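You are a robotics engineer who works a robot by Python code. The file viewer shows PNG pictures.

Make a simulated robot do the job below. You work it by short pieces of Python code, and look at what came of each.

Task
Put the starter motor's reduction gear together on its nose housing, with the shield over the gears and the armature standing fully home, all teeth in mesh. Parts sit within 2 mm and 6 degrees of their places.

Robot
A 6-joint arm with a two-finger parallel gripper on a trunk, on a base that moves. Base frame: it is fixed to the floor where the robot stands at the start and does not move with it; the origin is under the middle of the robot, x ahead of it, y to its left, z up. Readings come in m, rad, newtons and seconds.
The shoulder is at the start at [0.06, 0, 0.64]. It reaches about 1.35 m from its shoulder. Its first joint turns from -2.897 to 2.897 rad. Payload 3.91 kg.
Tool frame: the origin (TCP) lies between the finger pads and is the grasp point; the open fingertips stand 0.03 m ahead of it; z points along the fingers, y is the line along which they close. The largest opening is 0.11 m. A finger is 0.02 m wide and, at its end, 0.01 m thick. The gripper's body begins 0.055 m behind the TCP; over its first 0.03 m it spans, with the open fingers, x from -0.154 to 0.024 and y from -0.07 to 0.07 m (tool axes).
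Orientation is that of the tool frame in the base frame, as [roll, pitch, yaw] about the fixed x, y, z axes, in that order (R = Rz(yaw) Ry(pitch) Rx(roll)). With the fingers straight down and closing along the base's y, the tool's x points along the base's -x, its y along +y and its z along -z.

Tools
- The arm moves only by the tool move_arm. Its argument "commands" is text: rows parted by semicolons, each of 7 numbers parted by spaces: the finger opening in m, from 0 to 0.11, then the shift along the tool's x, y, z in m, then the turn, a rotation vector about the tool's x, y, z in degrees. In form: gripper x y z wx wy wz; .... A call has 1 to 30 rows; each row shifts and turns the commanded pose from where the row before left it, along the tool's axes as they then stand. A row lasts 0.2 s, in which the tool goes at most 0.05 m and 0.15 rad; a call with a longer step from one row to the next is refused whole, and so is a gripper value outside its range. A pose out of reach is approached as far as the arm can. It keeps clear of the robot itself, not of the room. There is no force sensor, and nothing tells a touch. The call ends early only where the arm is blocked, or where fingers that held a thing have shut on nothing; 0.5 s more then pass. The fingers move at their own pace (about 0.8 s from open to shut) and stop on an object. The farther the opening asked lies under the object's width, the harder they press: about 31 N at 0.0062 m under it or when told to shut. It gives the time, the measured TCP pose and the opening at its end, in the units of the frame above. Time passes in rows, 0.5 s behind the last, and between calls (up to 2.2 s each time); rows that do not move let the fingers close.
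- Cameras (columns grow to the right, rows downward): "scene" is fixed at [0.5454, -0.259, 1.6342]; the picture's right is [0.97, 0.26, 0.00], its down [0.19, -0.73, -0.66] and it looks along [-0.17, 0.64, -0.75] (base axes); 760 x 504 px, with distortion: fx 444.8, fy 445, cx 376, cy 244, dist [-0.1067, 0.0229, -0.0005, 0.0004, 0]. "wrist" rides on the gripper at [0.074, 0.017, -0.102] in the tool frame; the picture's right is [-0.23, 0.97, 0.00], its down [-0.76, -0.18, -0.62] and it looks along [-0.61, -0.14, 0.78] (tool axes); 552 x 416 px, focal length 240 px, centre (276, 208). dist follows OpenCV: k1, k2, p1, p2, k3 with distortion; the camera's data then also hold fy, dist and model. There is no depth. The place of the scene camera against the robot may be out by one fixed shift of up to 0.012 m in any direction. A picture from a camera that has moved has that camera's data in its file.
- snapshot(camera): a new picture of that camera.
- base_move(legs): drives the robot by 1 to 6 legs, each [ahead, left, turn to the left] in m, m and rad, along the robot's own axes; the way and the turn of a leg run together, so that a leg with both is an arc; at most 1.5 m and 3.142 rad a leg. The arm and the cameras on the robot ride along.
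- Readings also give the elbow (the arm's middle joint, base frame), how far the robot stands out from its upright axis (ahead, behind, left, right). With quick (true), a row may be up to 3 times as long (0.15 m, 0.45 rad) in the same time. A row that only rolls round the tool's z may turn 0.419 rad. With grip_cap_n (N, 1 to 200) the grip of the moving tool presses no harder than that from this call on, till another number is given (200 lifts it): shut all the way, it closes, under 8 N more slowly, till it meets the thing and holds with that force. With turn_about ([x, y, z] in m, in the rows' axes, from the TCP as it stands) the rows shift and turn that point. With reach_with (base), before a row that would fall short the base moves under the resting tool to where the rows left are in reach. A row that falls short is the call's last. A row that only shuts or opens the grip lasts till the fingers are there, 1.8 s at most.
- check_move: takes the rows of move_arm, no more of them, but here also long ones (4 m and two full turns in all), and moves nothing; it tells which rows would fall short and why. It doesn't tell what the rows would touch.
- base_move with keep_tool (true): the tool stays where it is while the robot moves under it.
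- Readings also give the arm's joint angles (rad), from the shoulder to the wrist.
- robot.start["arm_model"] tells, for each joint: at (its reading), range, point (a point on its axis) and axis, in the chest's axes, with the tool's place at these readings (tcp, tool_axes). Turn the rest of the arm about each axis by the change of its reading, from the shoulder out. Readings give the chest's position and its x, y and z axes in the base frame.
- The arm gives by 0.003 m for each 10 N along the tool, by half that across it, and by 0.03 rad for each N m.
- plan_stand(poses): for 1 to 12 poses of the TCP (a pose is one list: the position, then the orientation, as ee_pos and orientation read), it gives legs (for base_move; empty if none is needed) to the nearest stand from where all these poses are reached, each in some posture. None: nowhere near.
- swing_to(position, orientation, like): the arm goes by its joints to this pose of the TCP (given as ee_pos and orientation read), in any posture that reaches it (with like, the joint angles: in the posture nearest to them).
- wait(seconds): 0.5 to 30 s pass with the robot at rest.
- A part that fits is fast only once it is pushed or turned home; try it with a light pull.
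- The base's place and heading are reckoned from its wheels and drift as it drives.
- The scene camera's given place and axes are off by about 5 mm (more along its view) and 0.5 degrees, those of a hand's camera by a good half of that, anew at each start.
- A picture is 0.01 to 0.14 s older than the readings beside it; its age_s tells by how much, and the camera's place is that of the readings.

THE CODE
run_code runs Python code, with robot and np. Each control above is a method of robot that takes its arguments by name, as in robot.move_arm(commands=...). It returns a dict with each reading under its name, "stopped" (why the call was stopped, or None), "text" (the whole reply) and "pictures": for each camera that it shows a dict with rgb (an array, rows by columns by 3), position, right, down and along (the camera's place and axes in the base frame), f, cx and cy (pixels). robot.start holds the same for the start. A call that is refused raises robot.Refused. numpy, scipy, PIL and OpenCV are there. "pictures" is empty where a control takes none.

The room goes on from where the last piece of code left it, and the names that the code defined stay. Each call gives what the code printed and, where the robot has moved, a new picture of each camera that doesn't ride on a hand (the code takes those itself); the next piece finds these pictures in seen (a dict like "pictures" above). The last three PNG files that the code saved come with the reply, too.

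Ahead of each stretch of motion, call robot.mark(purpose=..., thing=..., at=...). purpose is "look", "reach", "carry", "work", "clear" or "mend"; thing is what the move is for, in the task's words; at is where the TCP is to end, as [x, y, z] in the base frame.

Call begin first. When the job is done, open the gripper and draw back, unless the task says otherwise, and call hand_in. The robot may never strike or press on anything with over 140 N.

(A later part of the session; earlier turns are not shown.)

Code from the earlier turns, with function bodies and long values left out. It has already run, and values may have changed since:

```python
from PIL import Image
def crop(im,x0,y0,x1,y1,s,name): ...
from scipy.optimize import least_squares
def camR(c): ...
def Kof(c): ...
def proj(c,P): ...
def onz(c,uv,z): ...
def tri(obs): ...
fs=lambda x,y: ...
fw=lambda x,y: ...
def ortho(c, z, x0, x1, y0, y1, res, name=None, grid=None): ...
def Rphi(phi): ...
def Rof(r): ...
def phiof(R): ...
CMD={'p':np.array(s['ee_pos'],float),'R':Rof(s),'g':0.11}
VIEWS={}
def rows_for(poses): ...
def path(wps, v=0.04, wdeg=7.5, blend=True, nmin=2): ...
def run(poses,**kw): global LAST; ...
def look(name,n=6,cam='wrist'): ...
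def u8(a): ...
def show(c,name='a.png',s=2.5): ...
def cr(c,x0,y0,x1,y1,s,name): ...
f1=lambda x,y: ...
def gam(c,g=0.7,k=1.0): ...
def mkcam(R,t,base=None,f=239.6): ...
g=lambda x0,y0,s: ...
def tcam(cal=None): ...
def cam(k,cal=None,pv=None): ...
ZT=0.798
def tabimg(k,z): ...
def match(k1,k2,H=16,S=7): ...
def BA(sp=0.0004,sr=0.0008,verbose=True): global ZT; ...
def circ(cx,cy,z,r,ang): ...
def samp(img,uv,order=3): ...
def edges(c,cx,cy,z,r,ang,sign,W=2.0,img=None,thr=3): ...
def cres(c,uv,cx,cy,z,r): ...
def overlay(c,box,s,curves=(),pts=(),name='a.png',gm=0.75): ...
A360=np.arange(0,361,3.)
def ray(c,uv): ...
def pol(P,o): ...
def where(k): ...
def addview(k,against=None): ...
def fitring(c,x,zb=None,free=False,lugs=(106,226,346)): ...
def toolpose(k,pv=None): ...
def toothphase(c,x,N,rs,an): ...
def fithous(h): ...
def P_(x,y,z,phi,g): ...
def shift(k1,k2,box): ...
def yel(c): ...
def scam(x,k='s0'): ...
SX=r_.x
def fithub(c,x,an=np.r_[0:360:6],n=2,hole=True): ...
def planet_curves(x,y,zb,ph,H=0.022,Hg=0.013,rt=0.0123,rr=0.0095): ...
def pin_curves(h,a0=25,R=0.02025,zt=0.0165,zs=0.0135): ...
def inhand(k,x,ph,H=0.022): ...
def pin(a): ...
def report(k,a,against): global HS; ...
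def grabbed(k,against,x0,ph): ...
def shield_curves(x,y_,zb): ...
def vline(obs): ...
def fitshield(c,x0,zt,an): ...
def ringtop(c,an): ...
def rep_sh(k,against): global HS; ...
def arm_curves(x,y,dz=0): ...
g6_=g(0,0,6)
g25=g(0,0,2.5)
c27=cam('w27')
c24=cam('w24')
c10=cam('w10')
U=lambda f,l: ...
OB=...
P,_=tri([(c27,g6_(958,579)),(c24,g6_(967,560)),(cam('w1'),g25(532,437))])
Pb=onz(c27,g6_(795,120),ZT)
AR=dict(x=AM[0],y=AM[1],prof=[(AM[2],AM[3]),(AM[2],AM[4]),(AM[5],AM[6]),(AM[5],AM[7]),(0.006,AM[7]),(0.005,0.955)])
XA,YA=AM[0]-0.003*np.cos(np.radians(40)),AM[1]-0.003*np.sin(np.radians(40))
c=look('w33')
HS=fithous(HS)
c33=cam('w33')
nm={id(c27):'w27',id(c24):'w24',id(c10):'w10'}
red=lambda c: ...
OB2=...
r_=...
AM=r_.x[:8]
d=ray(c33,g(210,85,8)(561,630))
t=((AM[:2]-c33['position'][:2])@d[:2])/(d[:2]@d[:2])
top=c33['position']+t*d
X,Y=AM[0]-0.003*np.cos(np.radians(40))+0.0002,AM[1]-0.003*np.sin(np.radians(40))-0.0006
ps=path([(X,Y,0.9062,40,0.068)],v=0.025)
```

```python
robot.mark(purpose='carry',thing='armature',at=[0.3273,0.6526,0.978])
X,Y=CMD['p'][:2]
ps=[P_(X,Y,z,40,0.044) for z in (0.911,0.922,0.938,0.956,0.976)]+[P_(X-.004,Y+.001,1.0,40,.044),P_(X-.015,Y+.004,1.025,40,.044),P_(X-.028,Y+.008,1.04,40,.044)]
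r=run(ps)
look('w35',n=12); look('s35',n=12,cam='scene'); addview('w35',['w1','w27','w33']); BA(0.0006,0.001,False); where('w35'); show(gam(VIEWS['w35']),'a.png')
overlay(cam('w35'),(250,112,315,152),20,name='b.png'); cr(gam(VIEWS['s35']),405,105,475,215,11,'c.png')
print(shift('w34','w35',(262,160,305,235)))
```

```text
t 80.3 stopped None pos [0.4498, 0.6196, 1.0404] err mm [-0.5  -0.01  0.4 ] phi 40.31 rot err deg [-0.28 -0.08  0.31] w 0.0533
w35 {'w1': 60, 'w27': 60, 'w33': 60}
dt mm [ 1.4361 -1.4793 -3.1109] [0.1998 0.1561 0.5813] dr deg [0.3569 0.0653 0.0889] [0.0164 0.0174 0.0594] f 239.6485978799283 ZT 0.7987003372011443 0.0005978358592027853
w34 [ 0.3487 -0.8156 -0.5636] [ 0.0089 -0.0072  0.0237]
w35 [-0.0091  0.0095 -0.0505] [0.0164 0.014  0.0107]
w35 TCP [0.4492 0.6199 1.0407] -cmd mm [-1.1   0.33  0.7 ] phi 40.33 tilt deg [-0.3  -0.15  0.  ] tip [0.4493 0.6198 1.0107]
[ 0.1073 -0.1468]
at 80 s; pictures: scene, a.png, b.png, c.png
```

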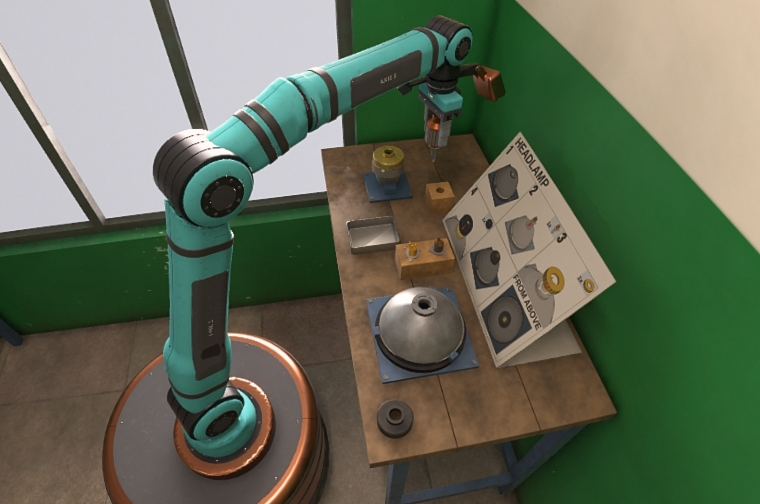

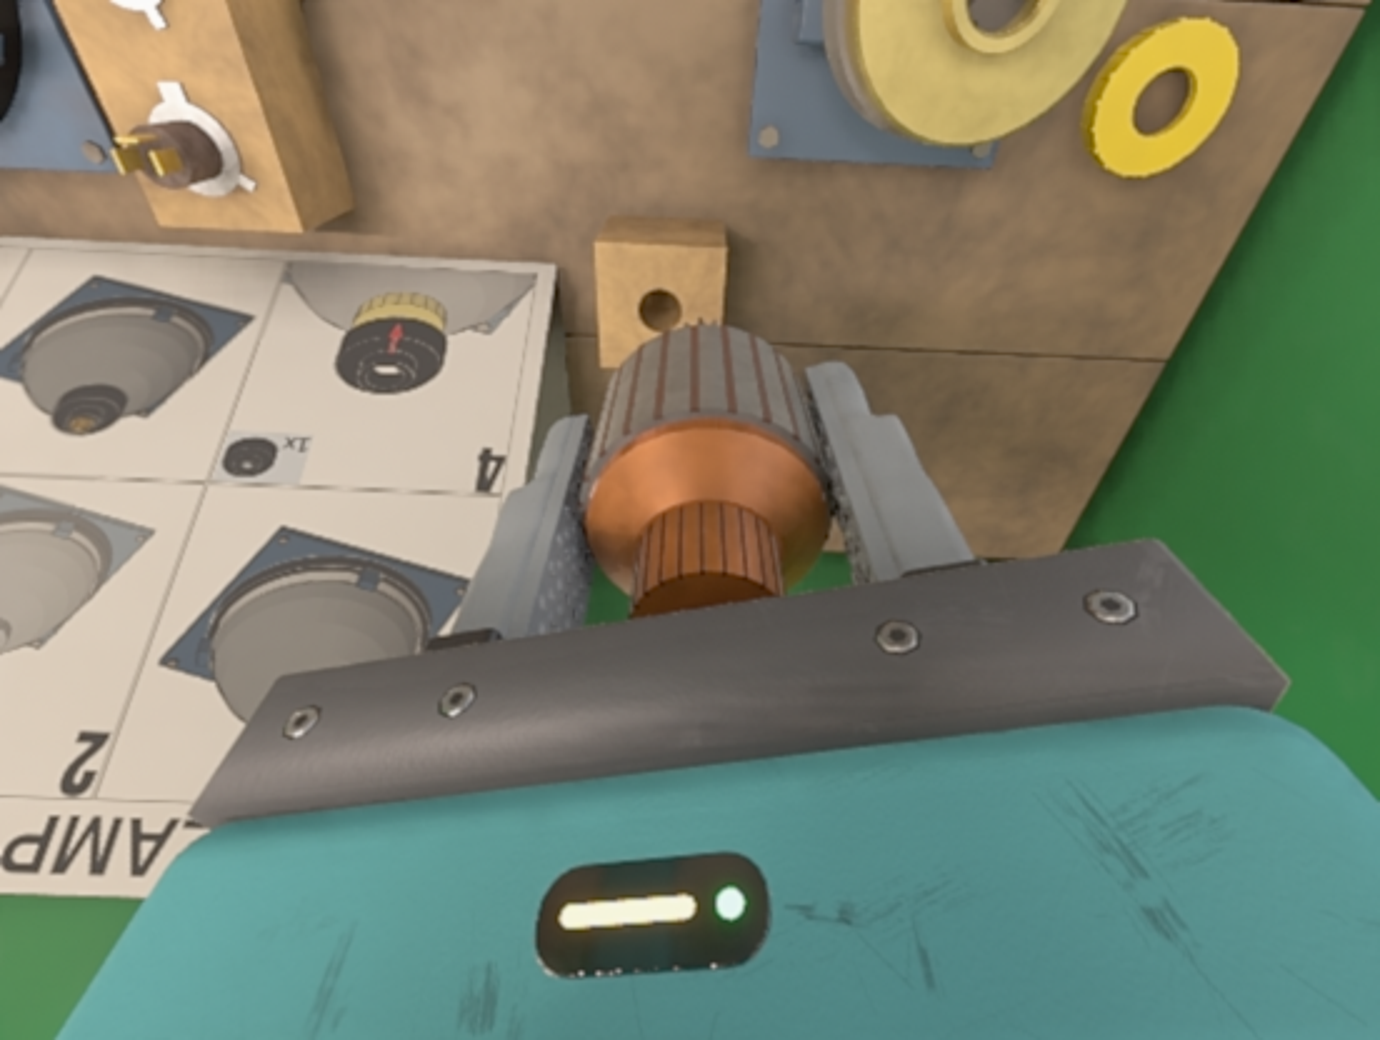

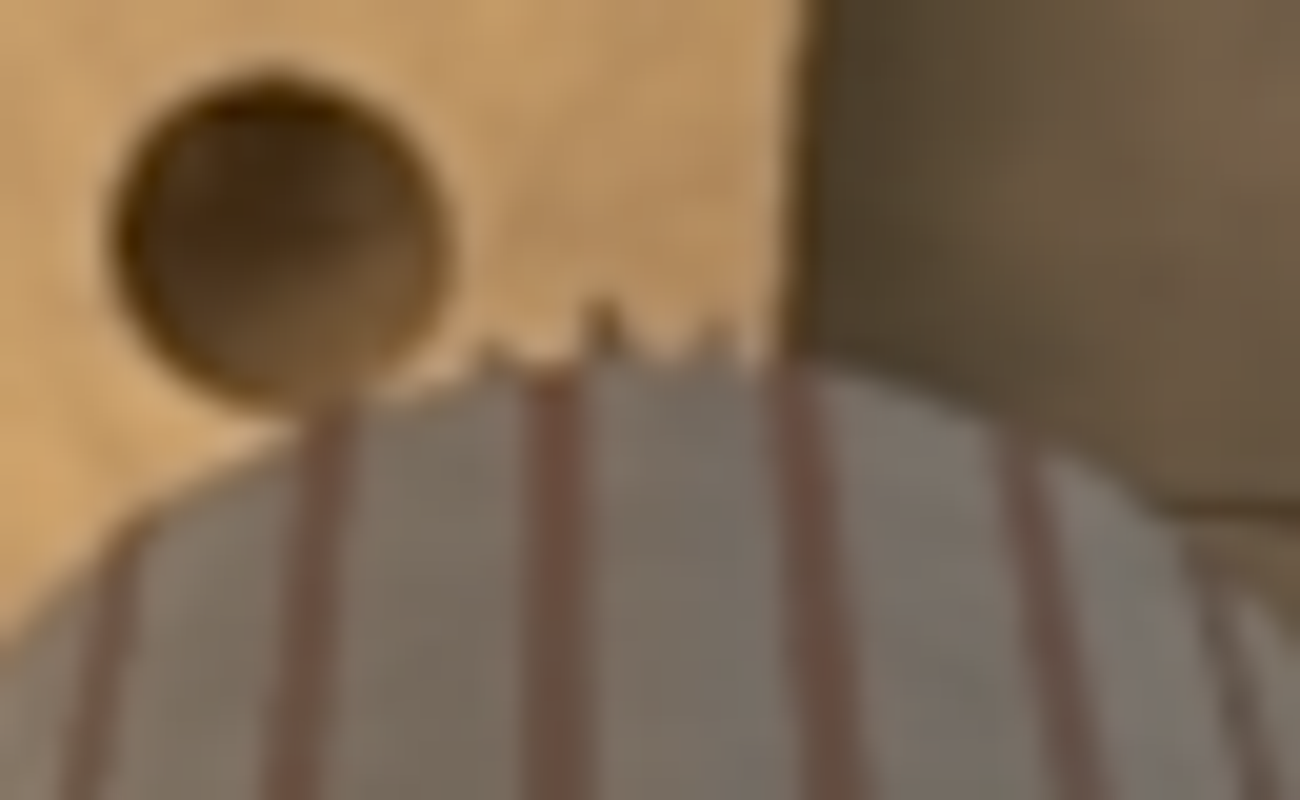

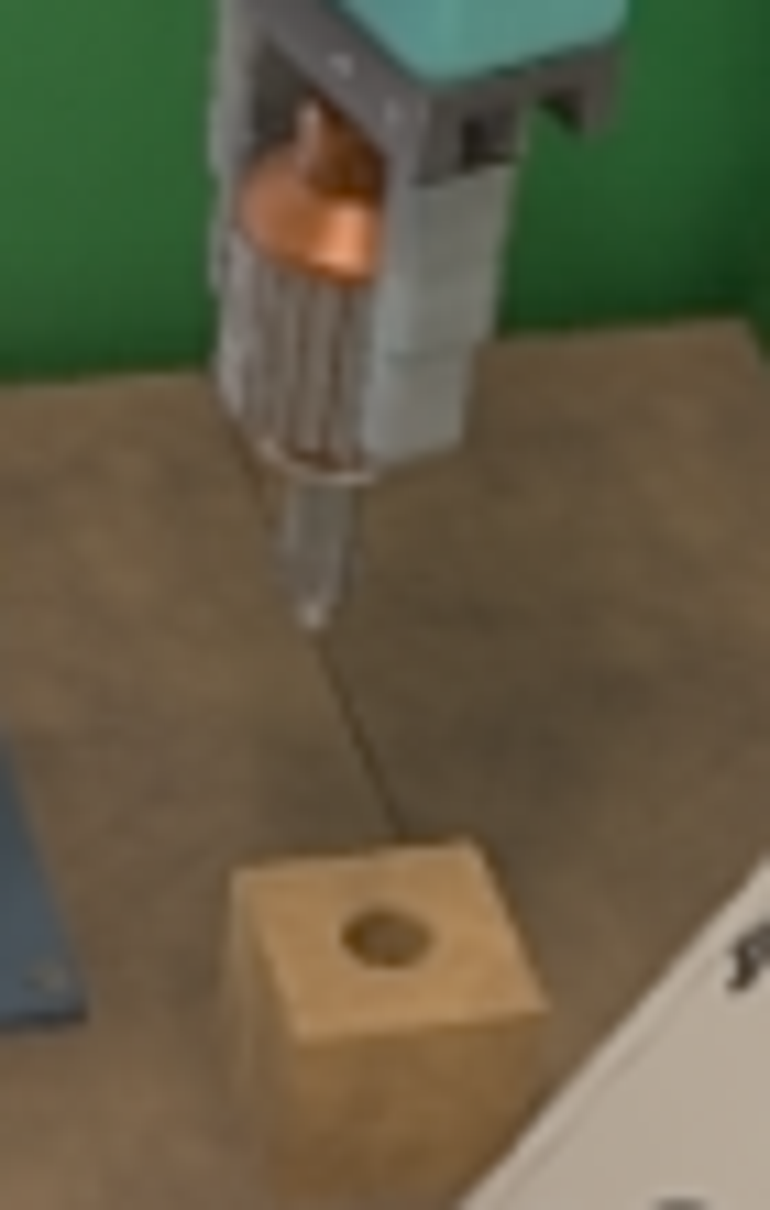

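```python
c34=cam('w34'); p34,Q34=toolpose('w34'); p35,Q35=toolpose('w35')
E=[(edges(c34,AM[0],AM[1],AM[3],AM[2],np.r_[150:270:3],1,1.5,img=c34['rgb'][...,1]-c34['rgb'][...,2]),3,2),
   (edges(c34,AM[0],AM[1],AM[3],AM[2],np.r_[205:270:3],1,1.5),3,2),
   (edges(c34,AM[0],AM[1],AM[6],AM[5],np.r_[150:270:4],1,1.5),6,5),(edges(c34,AM[0],AM[1],AM[7],AM[5],np.r_[160:255:4],1,1.5),7,5)]
r_=least_squares(lambda a:np.concatenate([cres(c34,e,a[0]+a[2]*(AM[i]-.89),a[1]+a[3]*(AM[i]-.89),AM[i],AM[j]) for e,i,j in E]),np.r_[AM[:2],0,0],x_scale=1e-3,loss='soft_l1',f_scale=.2); print(r_.x*1e3,np.std(r_.fun))
ax=r_.x.copy(); print('axis dir in tool',Q34.T@np.array([-ax[2],-ax[3],-1]),'vertical in tool',Q34.T@[0,0,-1])
# picture 35 seen as if from pose 34
cv_=dict(c34); cv_['rgb']=VIEWS['w35']['rgb']
tt=U(g(250,112,20),[(488,343),(603,296),(718,311)])
for tl in (0,1):
  for z in (0.810,0.813,0.816,0.819):
    print(tl,z,pol(onz(cv_,tt,z),ax[:2]+tl*ax[2:]*(z-.89)))
# shaft length from the scene camera
cs=scam(SX,'s35')
def axpt(z,k,tl=0.5):
    p_,Q_=toolpose(k); p34,Q34=toolpose('w34'); return p_+Q_@(A0+(0.89-z)*AD)
A0=Q34.T@(np.r_[ax[:2],.89]-p34); AD=Q34.T@np.array([-ax[2]*.5,-ax[3]*.5,-1]); AD[1]=0; print(A0,AD)
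cv=[]
for z,rr in ((0.7987,.004),(0.813,.0102),(0.826,.0102),(0.857,.015),(0.870,.0271),(0.911,.0271)):
    P=axpt(z,'w35'); cv.append(circ(*P,rr,A360))
o1=overlay(cs,(415,115,455,172),20,cv,name=None); o2=overlay(cs,(415,115,455,172),20,name=None)
Image.fromarray(np.hstack([o1,o2])).save('a.png')
overlay(cam('w35'),(325,0,455,65),10,shield_curves(.3296,.6553,0.8914)+[circ(HS[0],HS[1],HS[2],.043,A360)],name='b.png');
overlay(cam('w21'),(240,100,280,140),24,[circ(HS[0],HS[1],HS[3]-d_,.0043,A360) for d_ in (0.001,.008,.012,.016)],name='c.png');
```

```text
[480.2179 614.2813  -1.4456  -7.9112] 0.2634848464921733
axis dir in tool [-0.0077  0.0086  1.    ] vertical in tool [-0.0015  0.0035  1.    ]
0 0.81 (array([7.92, 7.33, 7.64]), array([255.91, 215.59, 177.24]))
0 0.813 (array([8.66, 8.4 , 8.55]), array([250.17, 214.67, 181.44]))
0 0.816 (array([9.47, 9.47, 9.51]), array([245.36, 213.96, 184.81]))
0 0.819 (array([10.34, 10.55, 10.49]), array([241.34, 213.39, 187.56]))
1 0.81 (array([8.56, 7.8 , 7.75]), array([256.19, 218.88, 181.97]))
1 0.813 (array([9.27, 8.85, 8.7 ]), array([250.8 , 217.51, 185.44]))
1 0.816 (array([10.05,  9.9 ,  9.68]), array([246.2 , 216.42, 188.21]))
1 0.819 (array([10.88, 10.95, 10.68]), array([242.29, 215.55, 190.47]))
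[-0.0031  0.0004  0.0164] [-0.0046  0.      1.    ]
at 80 s; pictures: a.png, b.png, c.png
```

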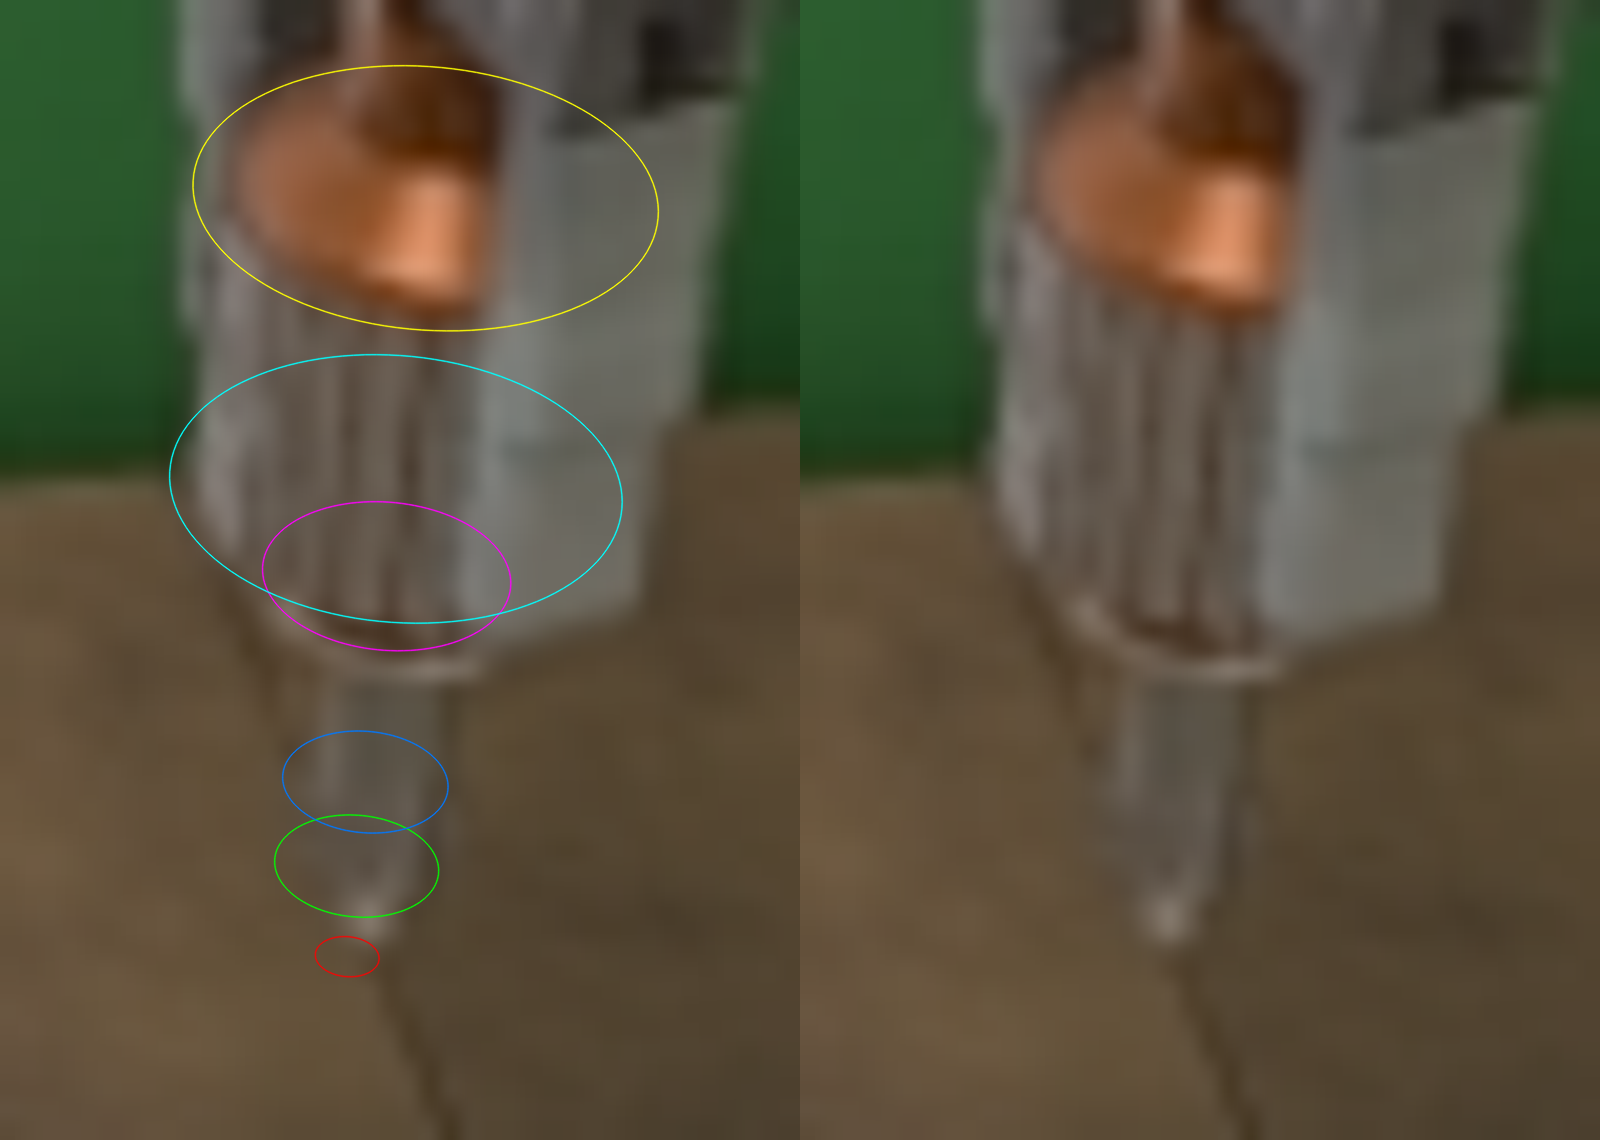

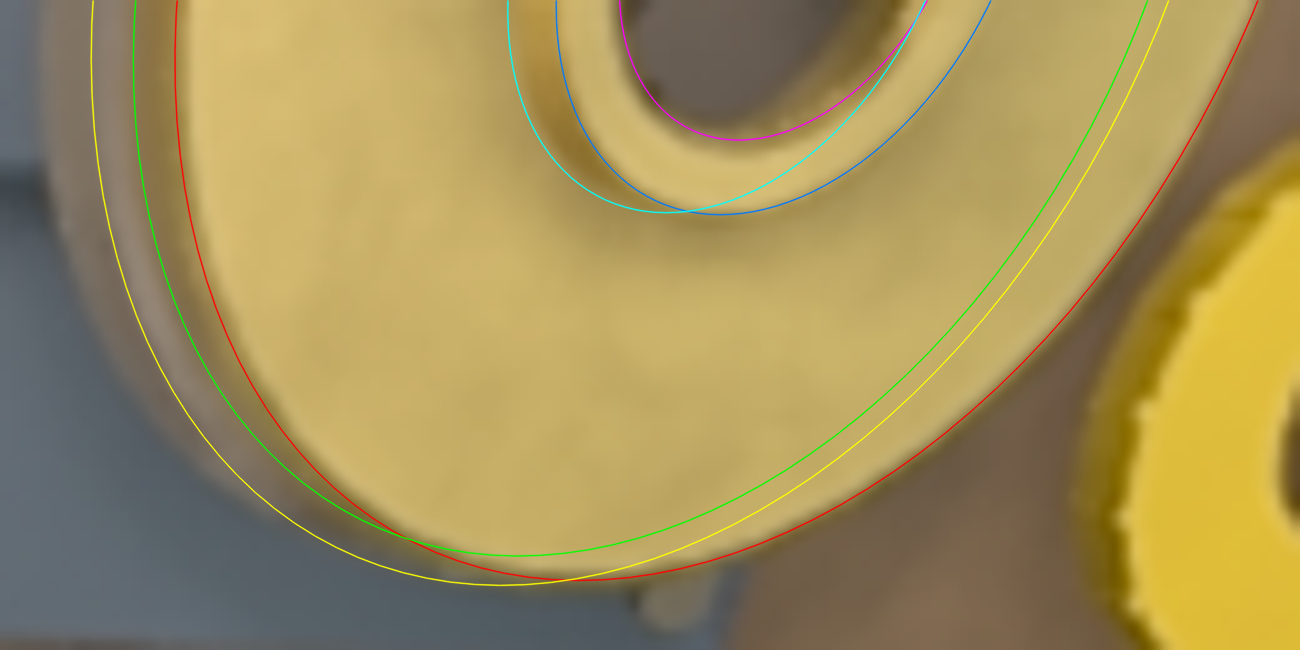

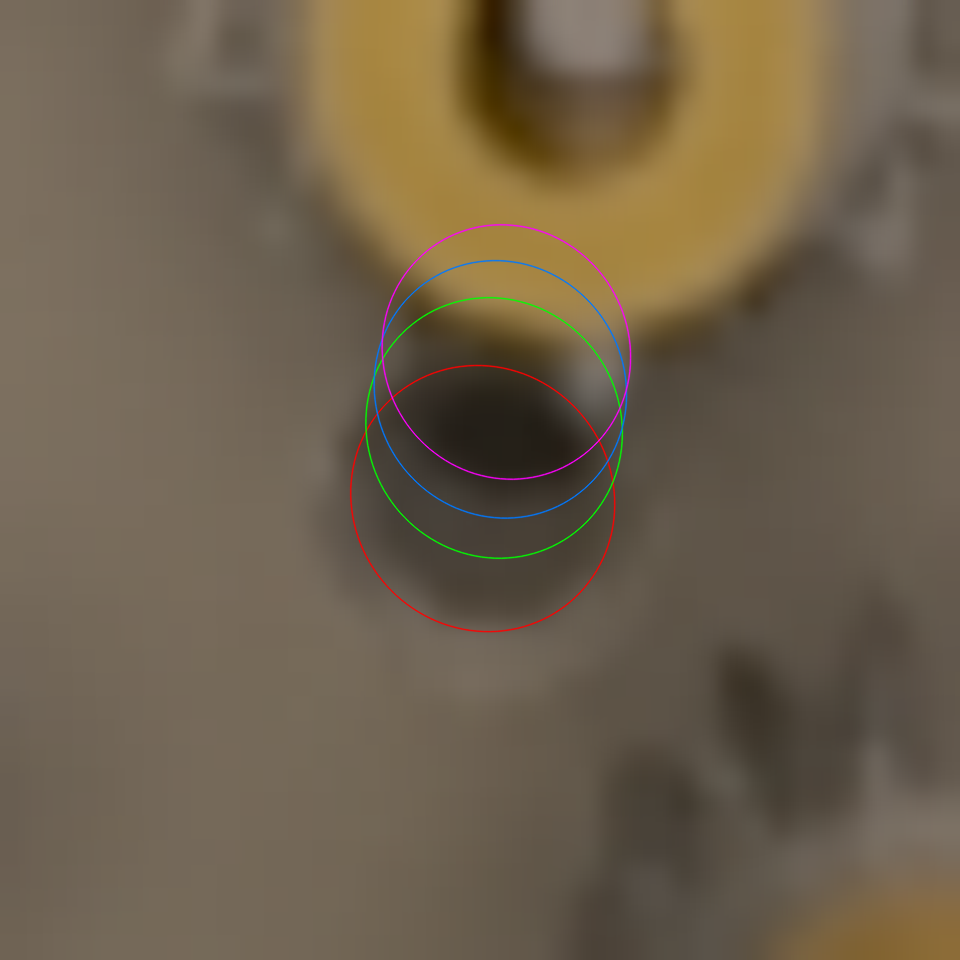

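```python
def slotphase(c,P,f):
    ph=[toothphase(c,[P[0],P[1],P[2]+dz],24,[.0271],f+167+np.arange(-55,55,.25))[0] for dz in (-.012,0,.012)]
    return (np.array(ph)+7.5)%15
print(slotphase(c34,axpt(.89,'w34'),40))
q=np.r_[HS[0],HS[1]+0.0002]
off=Rphi(32.3)@(A0+0.08*AD); X,Y=q[0]-off[0]+0.0008,q[1]-off[1]-0.0001; print(X,Y)
ps=path([(0.36,0.645,1.052,33,.044),(X,Y,1.045,32,.044),(X,Y,1.017,32,.044)],v=0.025)
print(len(ps),robot.check_move(commands=rows_for(ps))['text']); print(np.array([p_[0] for p_ in ps]))
r=run(ps)
def rep_ar(k,against):
    global HS
    look(k); addview(k,against); BA(0.0006,0.001,False); pt,Rt=where(k); HS=fithous(HS); c=cam(k)
    S=axpt(.815,k); print('sun bottom',S,'axis-sun mm',(HS[:2]-S[:2])*1e3,'axis-core mm',(HS[:2]-axpt(.89,k)[:2])*1e3,'above carrier mm',(S[2]-HS[3])*1e3,'slots (want 10)',slotphase(c,axpt(.89,k),phiof(Rt)),'slip',shift('w35',k,(262,160,305,235)))
    overlay(c,(195,30,365,200),7,shield_curves(HS[0],HS[1],0.8914)+[circ(HS[0],HS[1],HS[2],.043,A360)],name='a.png',gm=.9)
    look('s'+k[1:],cam='scene'); cr(gam(VIEWS['s'+k[1:]]),355,100,425,205,11,'c.png')
    return S
S=rep_ar('w36',['w1','w30','w32','w35'])
```

```text
[3.4564 3.3376 3.343 ]
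0.32776406360172416 0.6524354285060364
9 every row is in reach
[[0.443  0.6217 1.041 ]
 [0.4275 0.626  1.043 ]
 [0.4067 0.6319 1.0458]
 [0.386  0.6377 1.0485]
 [0.3653 0.6434 1.0503]
 [0.3446 0.6486 1.0486]
 [0.3312 0.6516 1.038 ]
 [0.3278 0.6524 1.0246]
 [0.3278 0.6524 1.017 ]]
t 82.5 stopped None pos [0.3272, 0.6522, 1.0186] err mm [-0.56 -0.24  1.6 ] phi 32.41 rot err deg [-0.22  0.07  0.41] w 0.0533
w36 {'w1': 60, 'w30': 60, 'w32': 60, 'w35': 60}
dt mm [ 1.4344 -1.4668 -3.1034] [0.1966 0.1539 0.5784] dr deg [0.3578 0.0628 0.089 ] [0.0162 0.0172 0.0593] f 239.6477738086306 ZT 0.7986910675181637 0.0005947084987440612
w35 [-0.0571 -0.0016 -0.0502] [0.0148 0.01   0.0118]
w36 [0.252  0.4474 0.3106] [-0.0159 -0.0144 -0.1031]
w36 TCP [0.3272 0.653  1.0184] -cmd mm [-0.61  0.61  1.39] phi 32.16 tilt deg [-0.26  0.01  0.  ] tip [0.3271 0.6529 0.9884]
sun bottom [0.3298 0.6548 0.9269] axis-sun mm [-0.1405 -0.2412] axis-core mm [ 0.1391 -0.3976] above carrier mm 43.80358100247861 slots (want 10) [10.4155 10.1954 10.07  ] slip [-0.149  -0.1189]
at 83 s; pictures: scene, a.png, c.png
```

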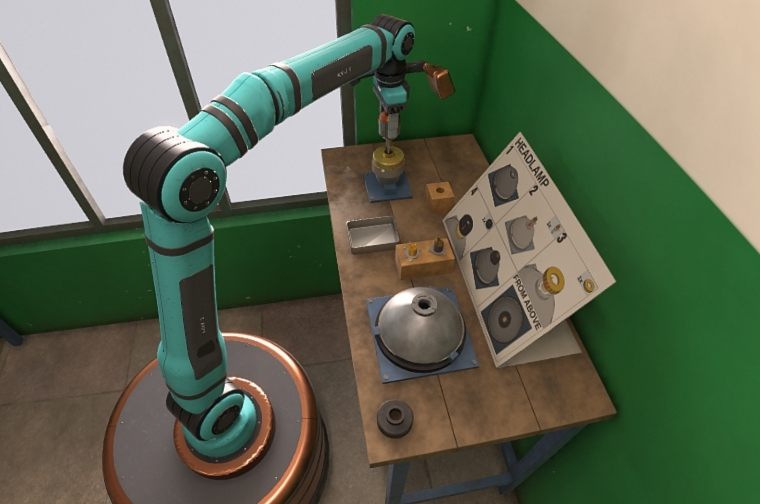

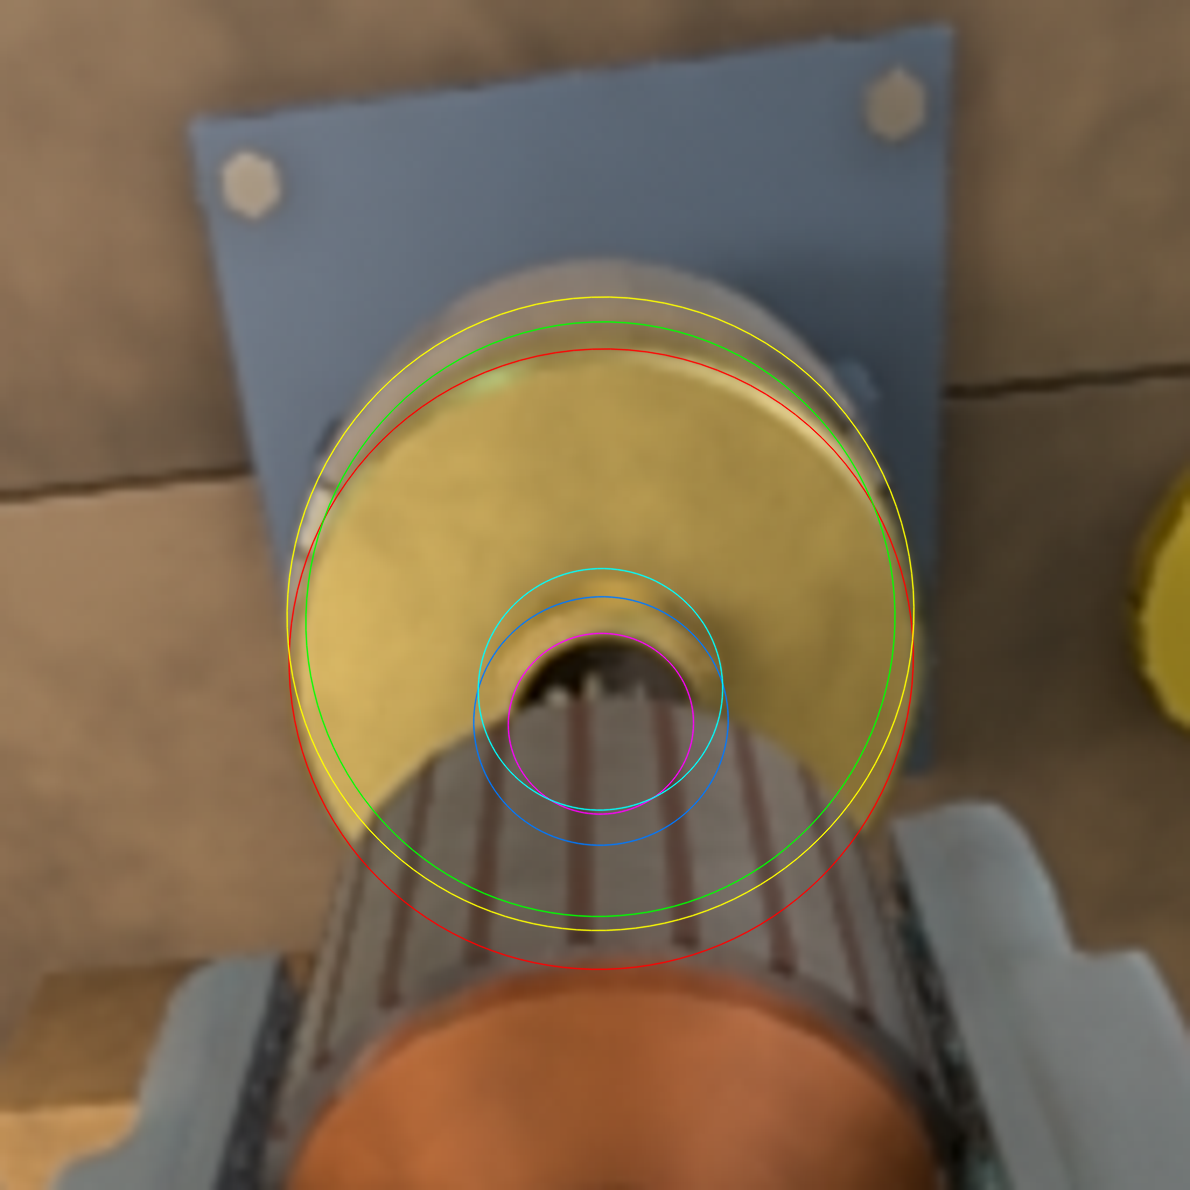

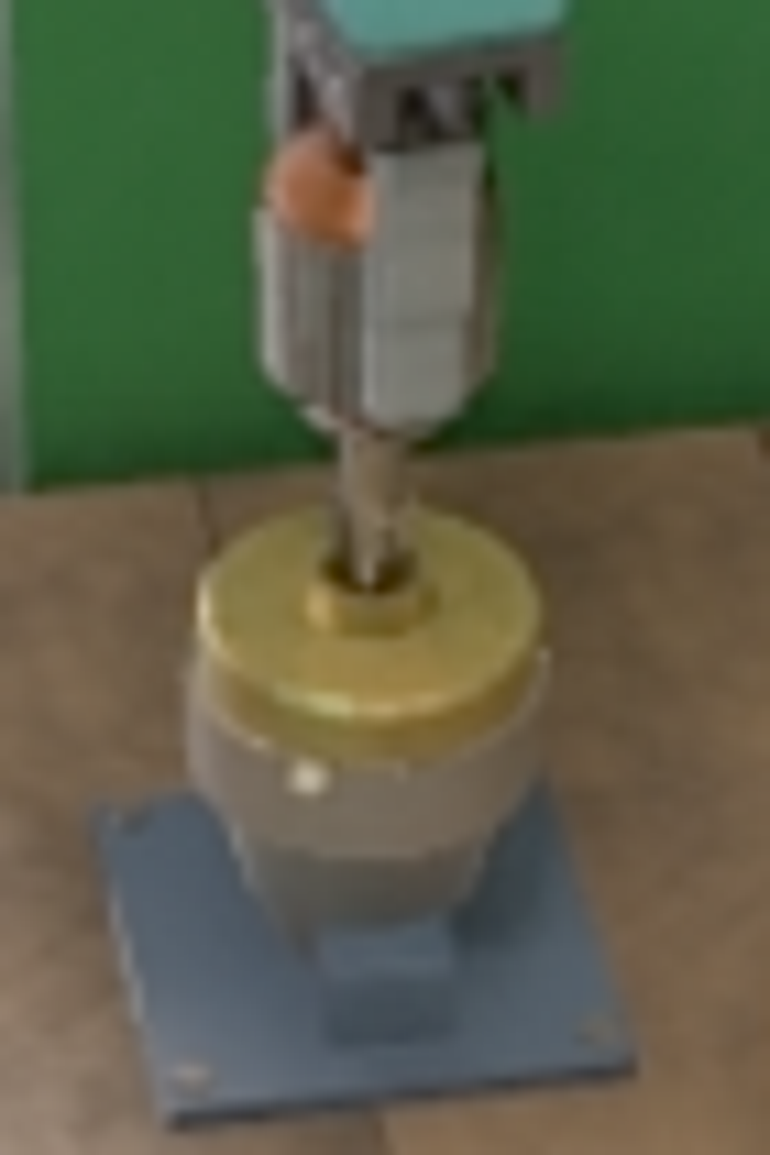

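```python
X,Y=CMD['p'][:2]
r=run([P_(X,Y,z,32,.044) for z in (1.0135,1.0095,1.005,1.0)])
S=rep_ar('w37',['w32','w36'])
if S[2]<0.912:
    d=np.clip(HS[:2]-S[:2],-.0007,.0007)*.8; X+=d[0]; Y+=d[1]
    r=run([P_(X,Y,z,32,.044) for z in (0.995,0.990,0.9865,0.9835,0.9805)])
    S=rep_ar('w38',['w32','w37'])
```

```text
t 83.8 stopped None pos [0.3267, 0.653, 1.0023] err mm [-1.06  0.56  2.3 ] phi 32.41 rot err deg [-0.22  0.07  0.41] w 0.0533
w37 {'w32': 60, 'w36': 60}
dt mm [ 1.4193 -1.4707 -3.0748] [0.1945 0.1537 0.5753] dr deg [0.3584 0.0621 0.0923] [0.016  0.0172 0.0594] f 239.656344762285 ZT 0.7986602155564635 0.000591551329254215
w36 [0.2106 0.4999 0.3521] [-0.0204 -0.0135 -0.1002]
w37 [ 0.2709 -0.2094 -0.4505] [-0.0235 -0.0003 -0.0783]
w37 TCP [0.3268 0.6532 1.0017] -cmd mm [-0.97  0.79  1.75] phi 32.18 tilt deg [-0.27 -0.    0.  ] tip [0.3268 0.6531 0.9717]
sun bottom [0.3295 0.6549 0.9103] axis-sun mm [ 0.1868 -0.3824] axis-core mm [ 0.483  -0.5542] above carrier mm 27.175628226512536 slots (want 10) [10.4606 10.181  10.086 ] slip [-0.1517 -0.1633]
t 85.2 stopped None pos [0.3265, 0.6518, 0.981] err mm [-1.41 -0.33  0.5 ] phi 32.18 rot err deg [-0.03  0.12  0.18] w 0.0533
w38 {'w32': 60, 'w37': 60}
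dt mm [ 1.4306 -1.4623 -3.0832] [0.1923 0.1531 0.5738] dr deg [0.3603 0.0604 0.0938] [0.016  0.0171 0.0593] f 239.6601497898299 ZT 0.7986626975856064 0.0005894897013898988
w37 [ 0.2581 -0.1533 -0.4583] [-0.0354 -0.0016 -0.0808]
w38 [-0.1574  0.2002  1.1586] [-0.0755 -0.0235 -0.0418]
w38 TCP [0.327  0.6524 0.9819] -cmd mm [-0.9   0.25  1.36] phi 32.18 tilt deg [-0.09  0.05  0.  ] tip [0.327  0.6523 0.9519]
sun bottom [0.3296 0.6544 0.8904] axis-sun mm [0.0632 0.1572] axis-core mm [0.2932 0.2266] above carrier mm 7.297383581047923 slots (want 10) [10.3052 10.2584 10.1674] slip [-0.1467 -0.1397]
at 85 s; pictures: scene, a.png, c.png
```

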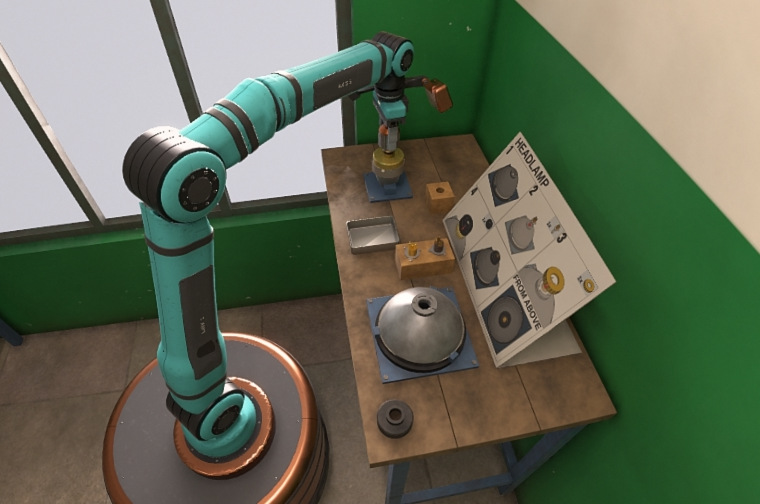

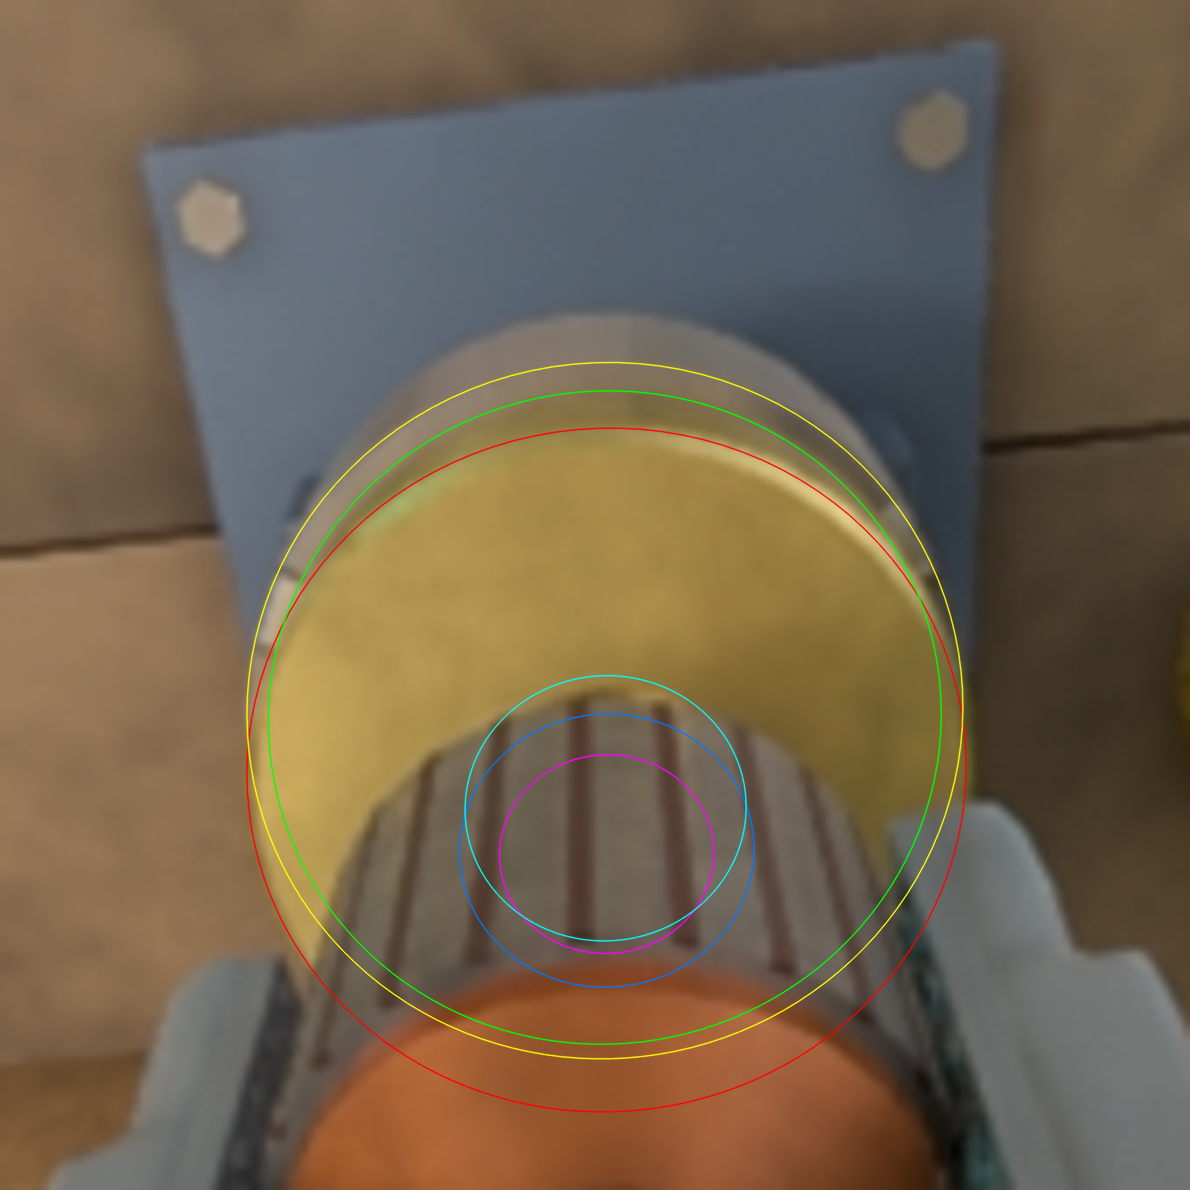

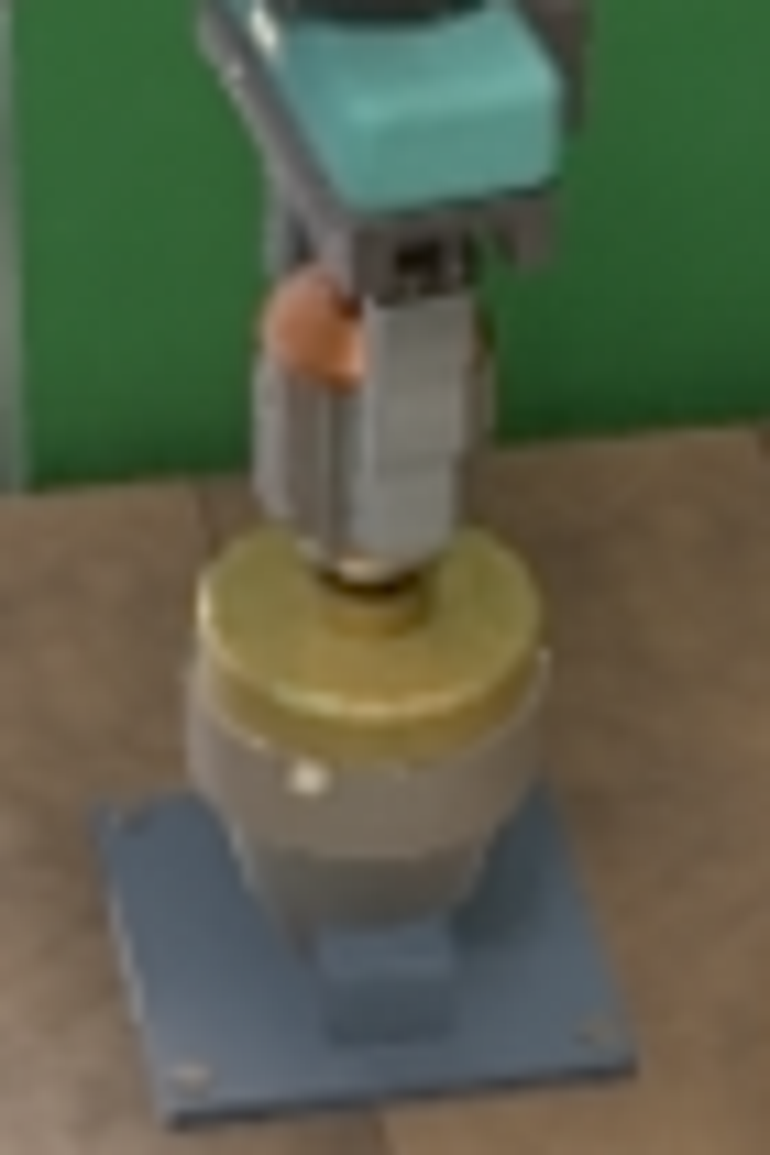

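```python
X,Y=CMD['p'][0]+0.0001,CMD['p'][1]+0.0001
robot.mark(purpose='work',thing='armature',at=[0.3271,0.6525,0.9745])
r=run([P_(X,Y,z,32,.044) for z in (0.977,0.974,0.9715,0.969)])
S=rep_ar('w39',['w32','w38'])
```

```text
t 86.2 stopped None pos [0.3285, 0.652, 0.9757] err mm [ 0.49 -0.23  6.7 ] phi 32.18 rot err deg [0.13 0.08 0.18] w 0.0533
w39 {'w32': 60, 'w38': 60}
dt mm [ 1.4647 -1.4607 -3.1283] [0.1919 0.154  0.575 ] dr deg [0.3621 0.0609 0.0942] [0.0159 0.0171 0.0593] f 239.66450776097497 ZT 0.7987265334757055 0.0005900282230825624
w38 [-0.0981  0.2231  1.1931] [-0.0775 -0.0219 -0.0467]
w39 [-1.5207 -0.031  -0.4795] [-0.0802  0.0026 -0.023 ]
w39 TCP [0.327  0.6522 0.9747] -cmd mm [-0.98 -0.07  5.71] phi 32.17 tilt deg [ 0.    0.04 -0.  ] tip [0.327  0.6522 0.9447]
sun bottom [0.3296 0.6543 0.8833] axis-sun mm [0.0533 0.2075] axis-core mm [0.293  0.3948] above carrier mm 0.087084195596554 slots (want 10) [10.2211 10.2474 10.2273] slip [-0.1552 -0.1629]
at 86 s; pictures: scene, a.png, c.png
```

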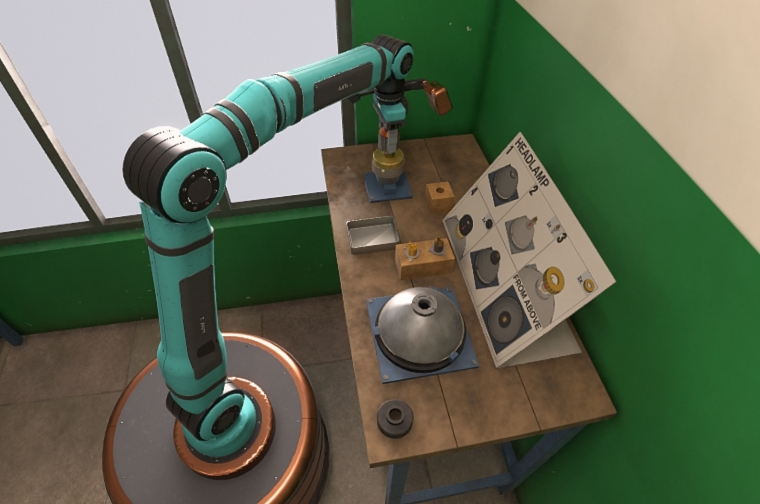

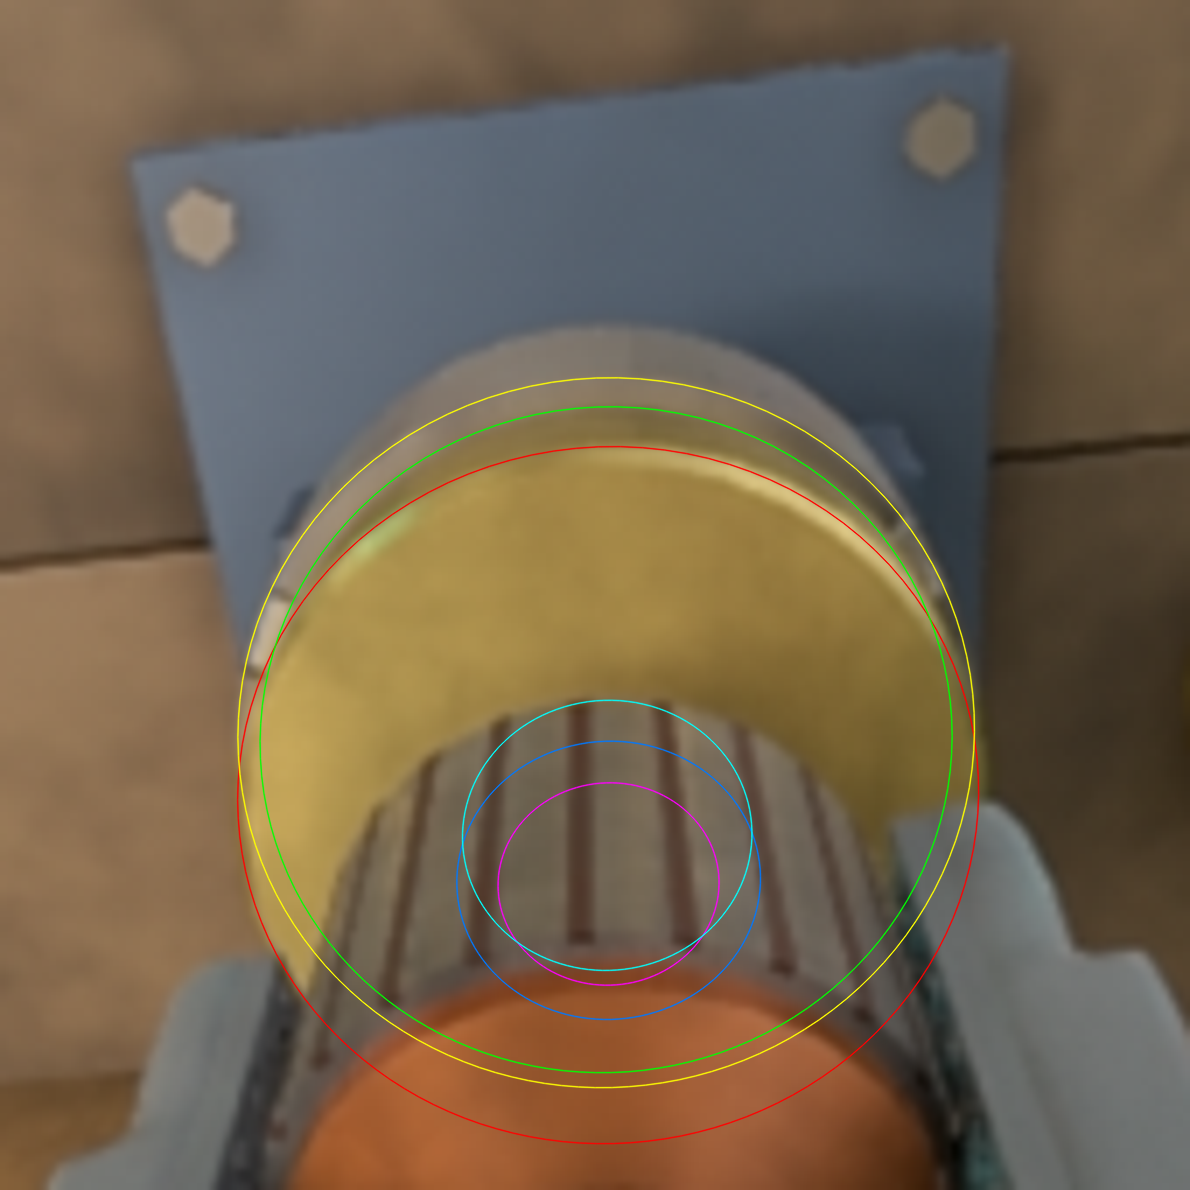

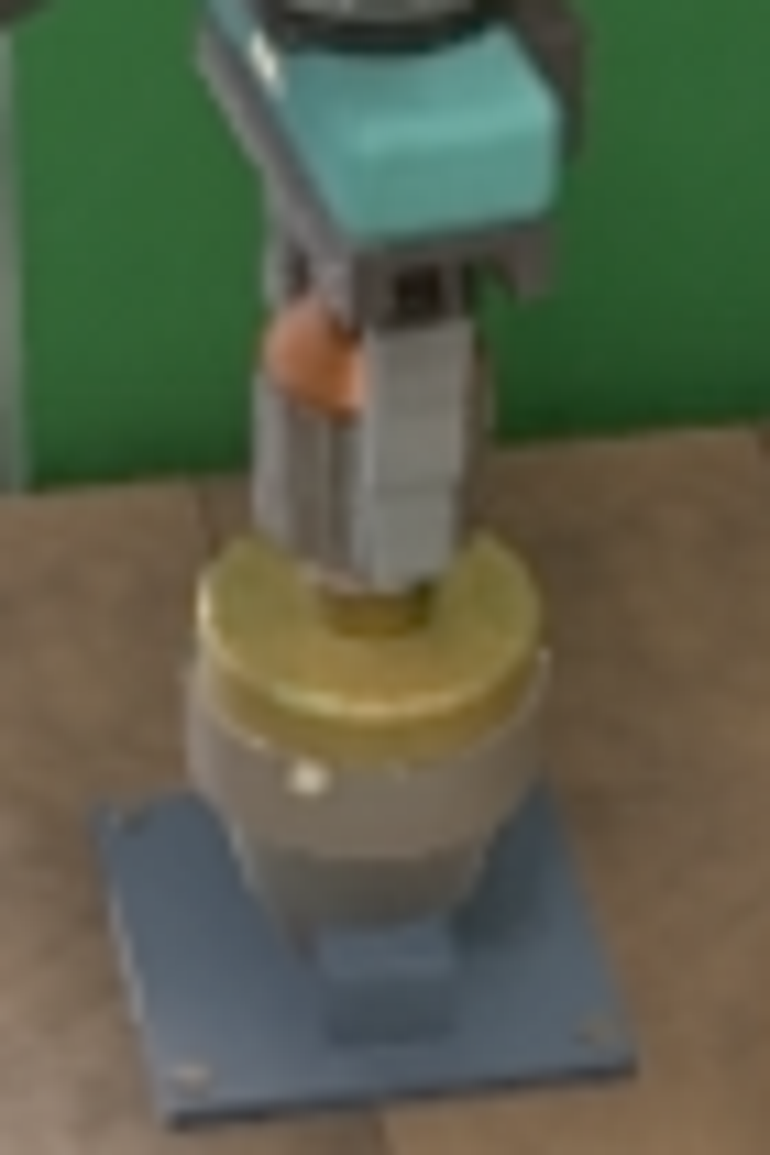

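```python
X,Y=CMD['p'][:2]
robot.mark(purpose='clear',thing='armature',at=[0.28,0.63,1.125])
ps=[P_(X,Y,0.973,32,.044),P_(X,Y,0.973,32,.044),P_(X,Y,0.973,32,.072),P_(X,Y,0.985,32,.08),P_(X,Y,1.015,32,.09),P_(X,Y,1.05,32,.09),P_(X-.004,Y-.002,1.085,32,.09),P_(X-.022,Y-.011,1.11,32,.09),P_(0.287,0.633,1.122,32,.09),P_(0.28,0.63,1.125,32,.09)]
print(robot.check_move(commands=rows_for(ps))['text'])
r=run(ps)
look('w40',n=10); look('s40',n=10,cam='scene'); addview('w40',['w0','w1','w32','w36']); BA(0.0006,0.001,False); where('w40'); HS=fithous(HS)
c=cam('w40'); dz=axpt(.89,'w39')[2]-.89; print(dz)
AR['prof']=[(AM[2],AM[3]),(AM[2],AM[4]),(AM[5],AM[6]),(AM[5],AM[7]),(0.005,0.9565)]
cv=arm_curves(HS[0],HS[1],dz)+shield_curves(HS[0],HS[1],0.8914)[:2]
u=proj(c,[HS[0],HS[1],0.94]).astype(int)
overlay(c,(u[0]-55,u[1]-55,u[0]+55,u[1]+60),10,cv,name='a.png'); show(gam(c),'b.png')
o1=overlay(scam(SX,'s40'),(355,95,425,205),10,name=None); o2=overlay(scam(SX,'s40'),(355,95,425,205),10,cv,name=None); Image.fromarray(np.hstack([o1,o2])).save('c.png')
```

```text
every row is in reach
t 88.9 stopped None pos [0.2794, 0.6292, 1.1273] err mm [-0.6 -0.8  2.3] phi 32.18 rot err deg [-0.02 -0.15  0.18] w 0.0906
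w40 {'w0': 60, 'w1': 60, 'w32': 60, 'w36': 60}
dt mm [ 1.4568 -1.4632 -3.1151] [0.1892 0.1534 0.5729] dr deg [0.3642 0.061  0.0931] [0.0156 0.0167 0.0586] f 239.64991465763768 ZT 0.7987516196396277 0.0005875816120232345
w39 [-1.4878 -0.0272 -0.5026] [-0.0773  0.0045 -0.0252]
w40 [-0.3172  0.0066  0.364 ] [-0.0552 -0.0097  0.0418]
w40 TCP [0.2791 0.6301 1.1267] -cmd mm [-0.87  0.07  1.66] phi 32.18 tilt deg [-0.08 -0.17 -0.  ] tip [0.2792 0.63   1.0967]
0.06824191173597038
at 89 s; pictures: scene, a.png, b.png, c.png
```

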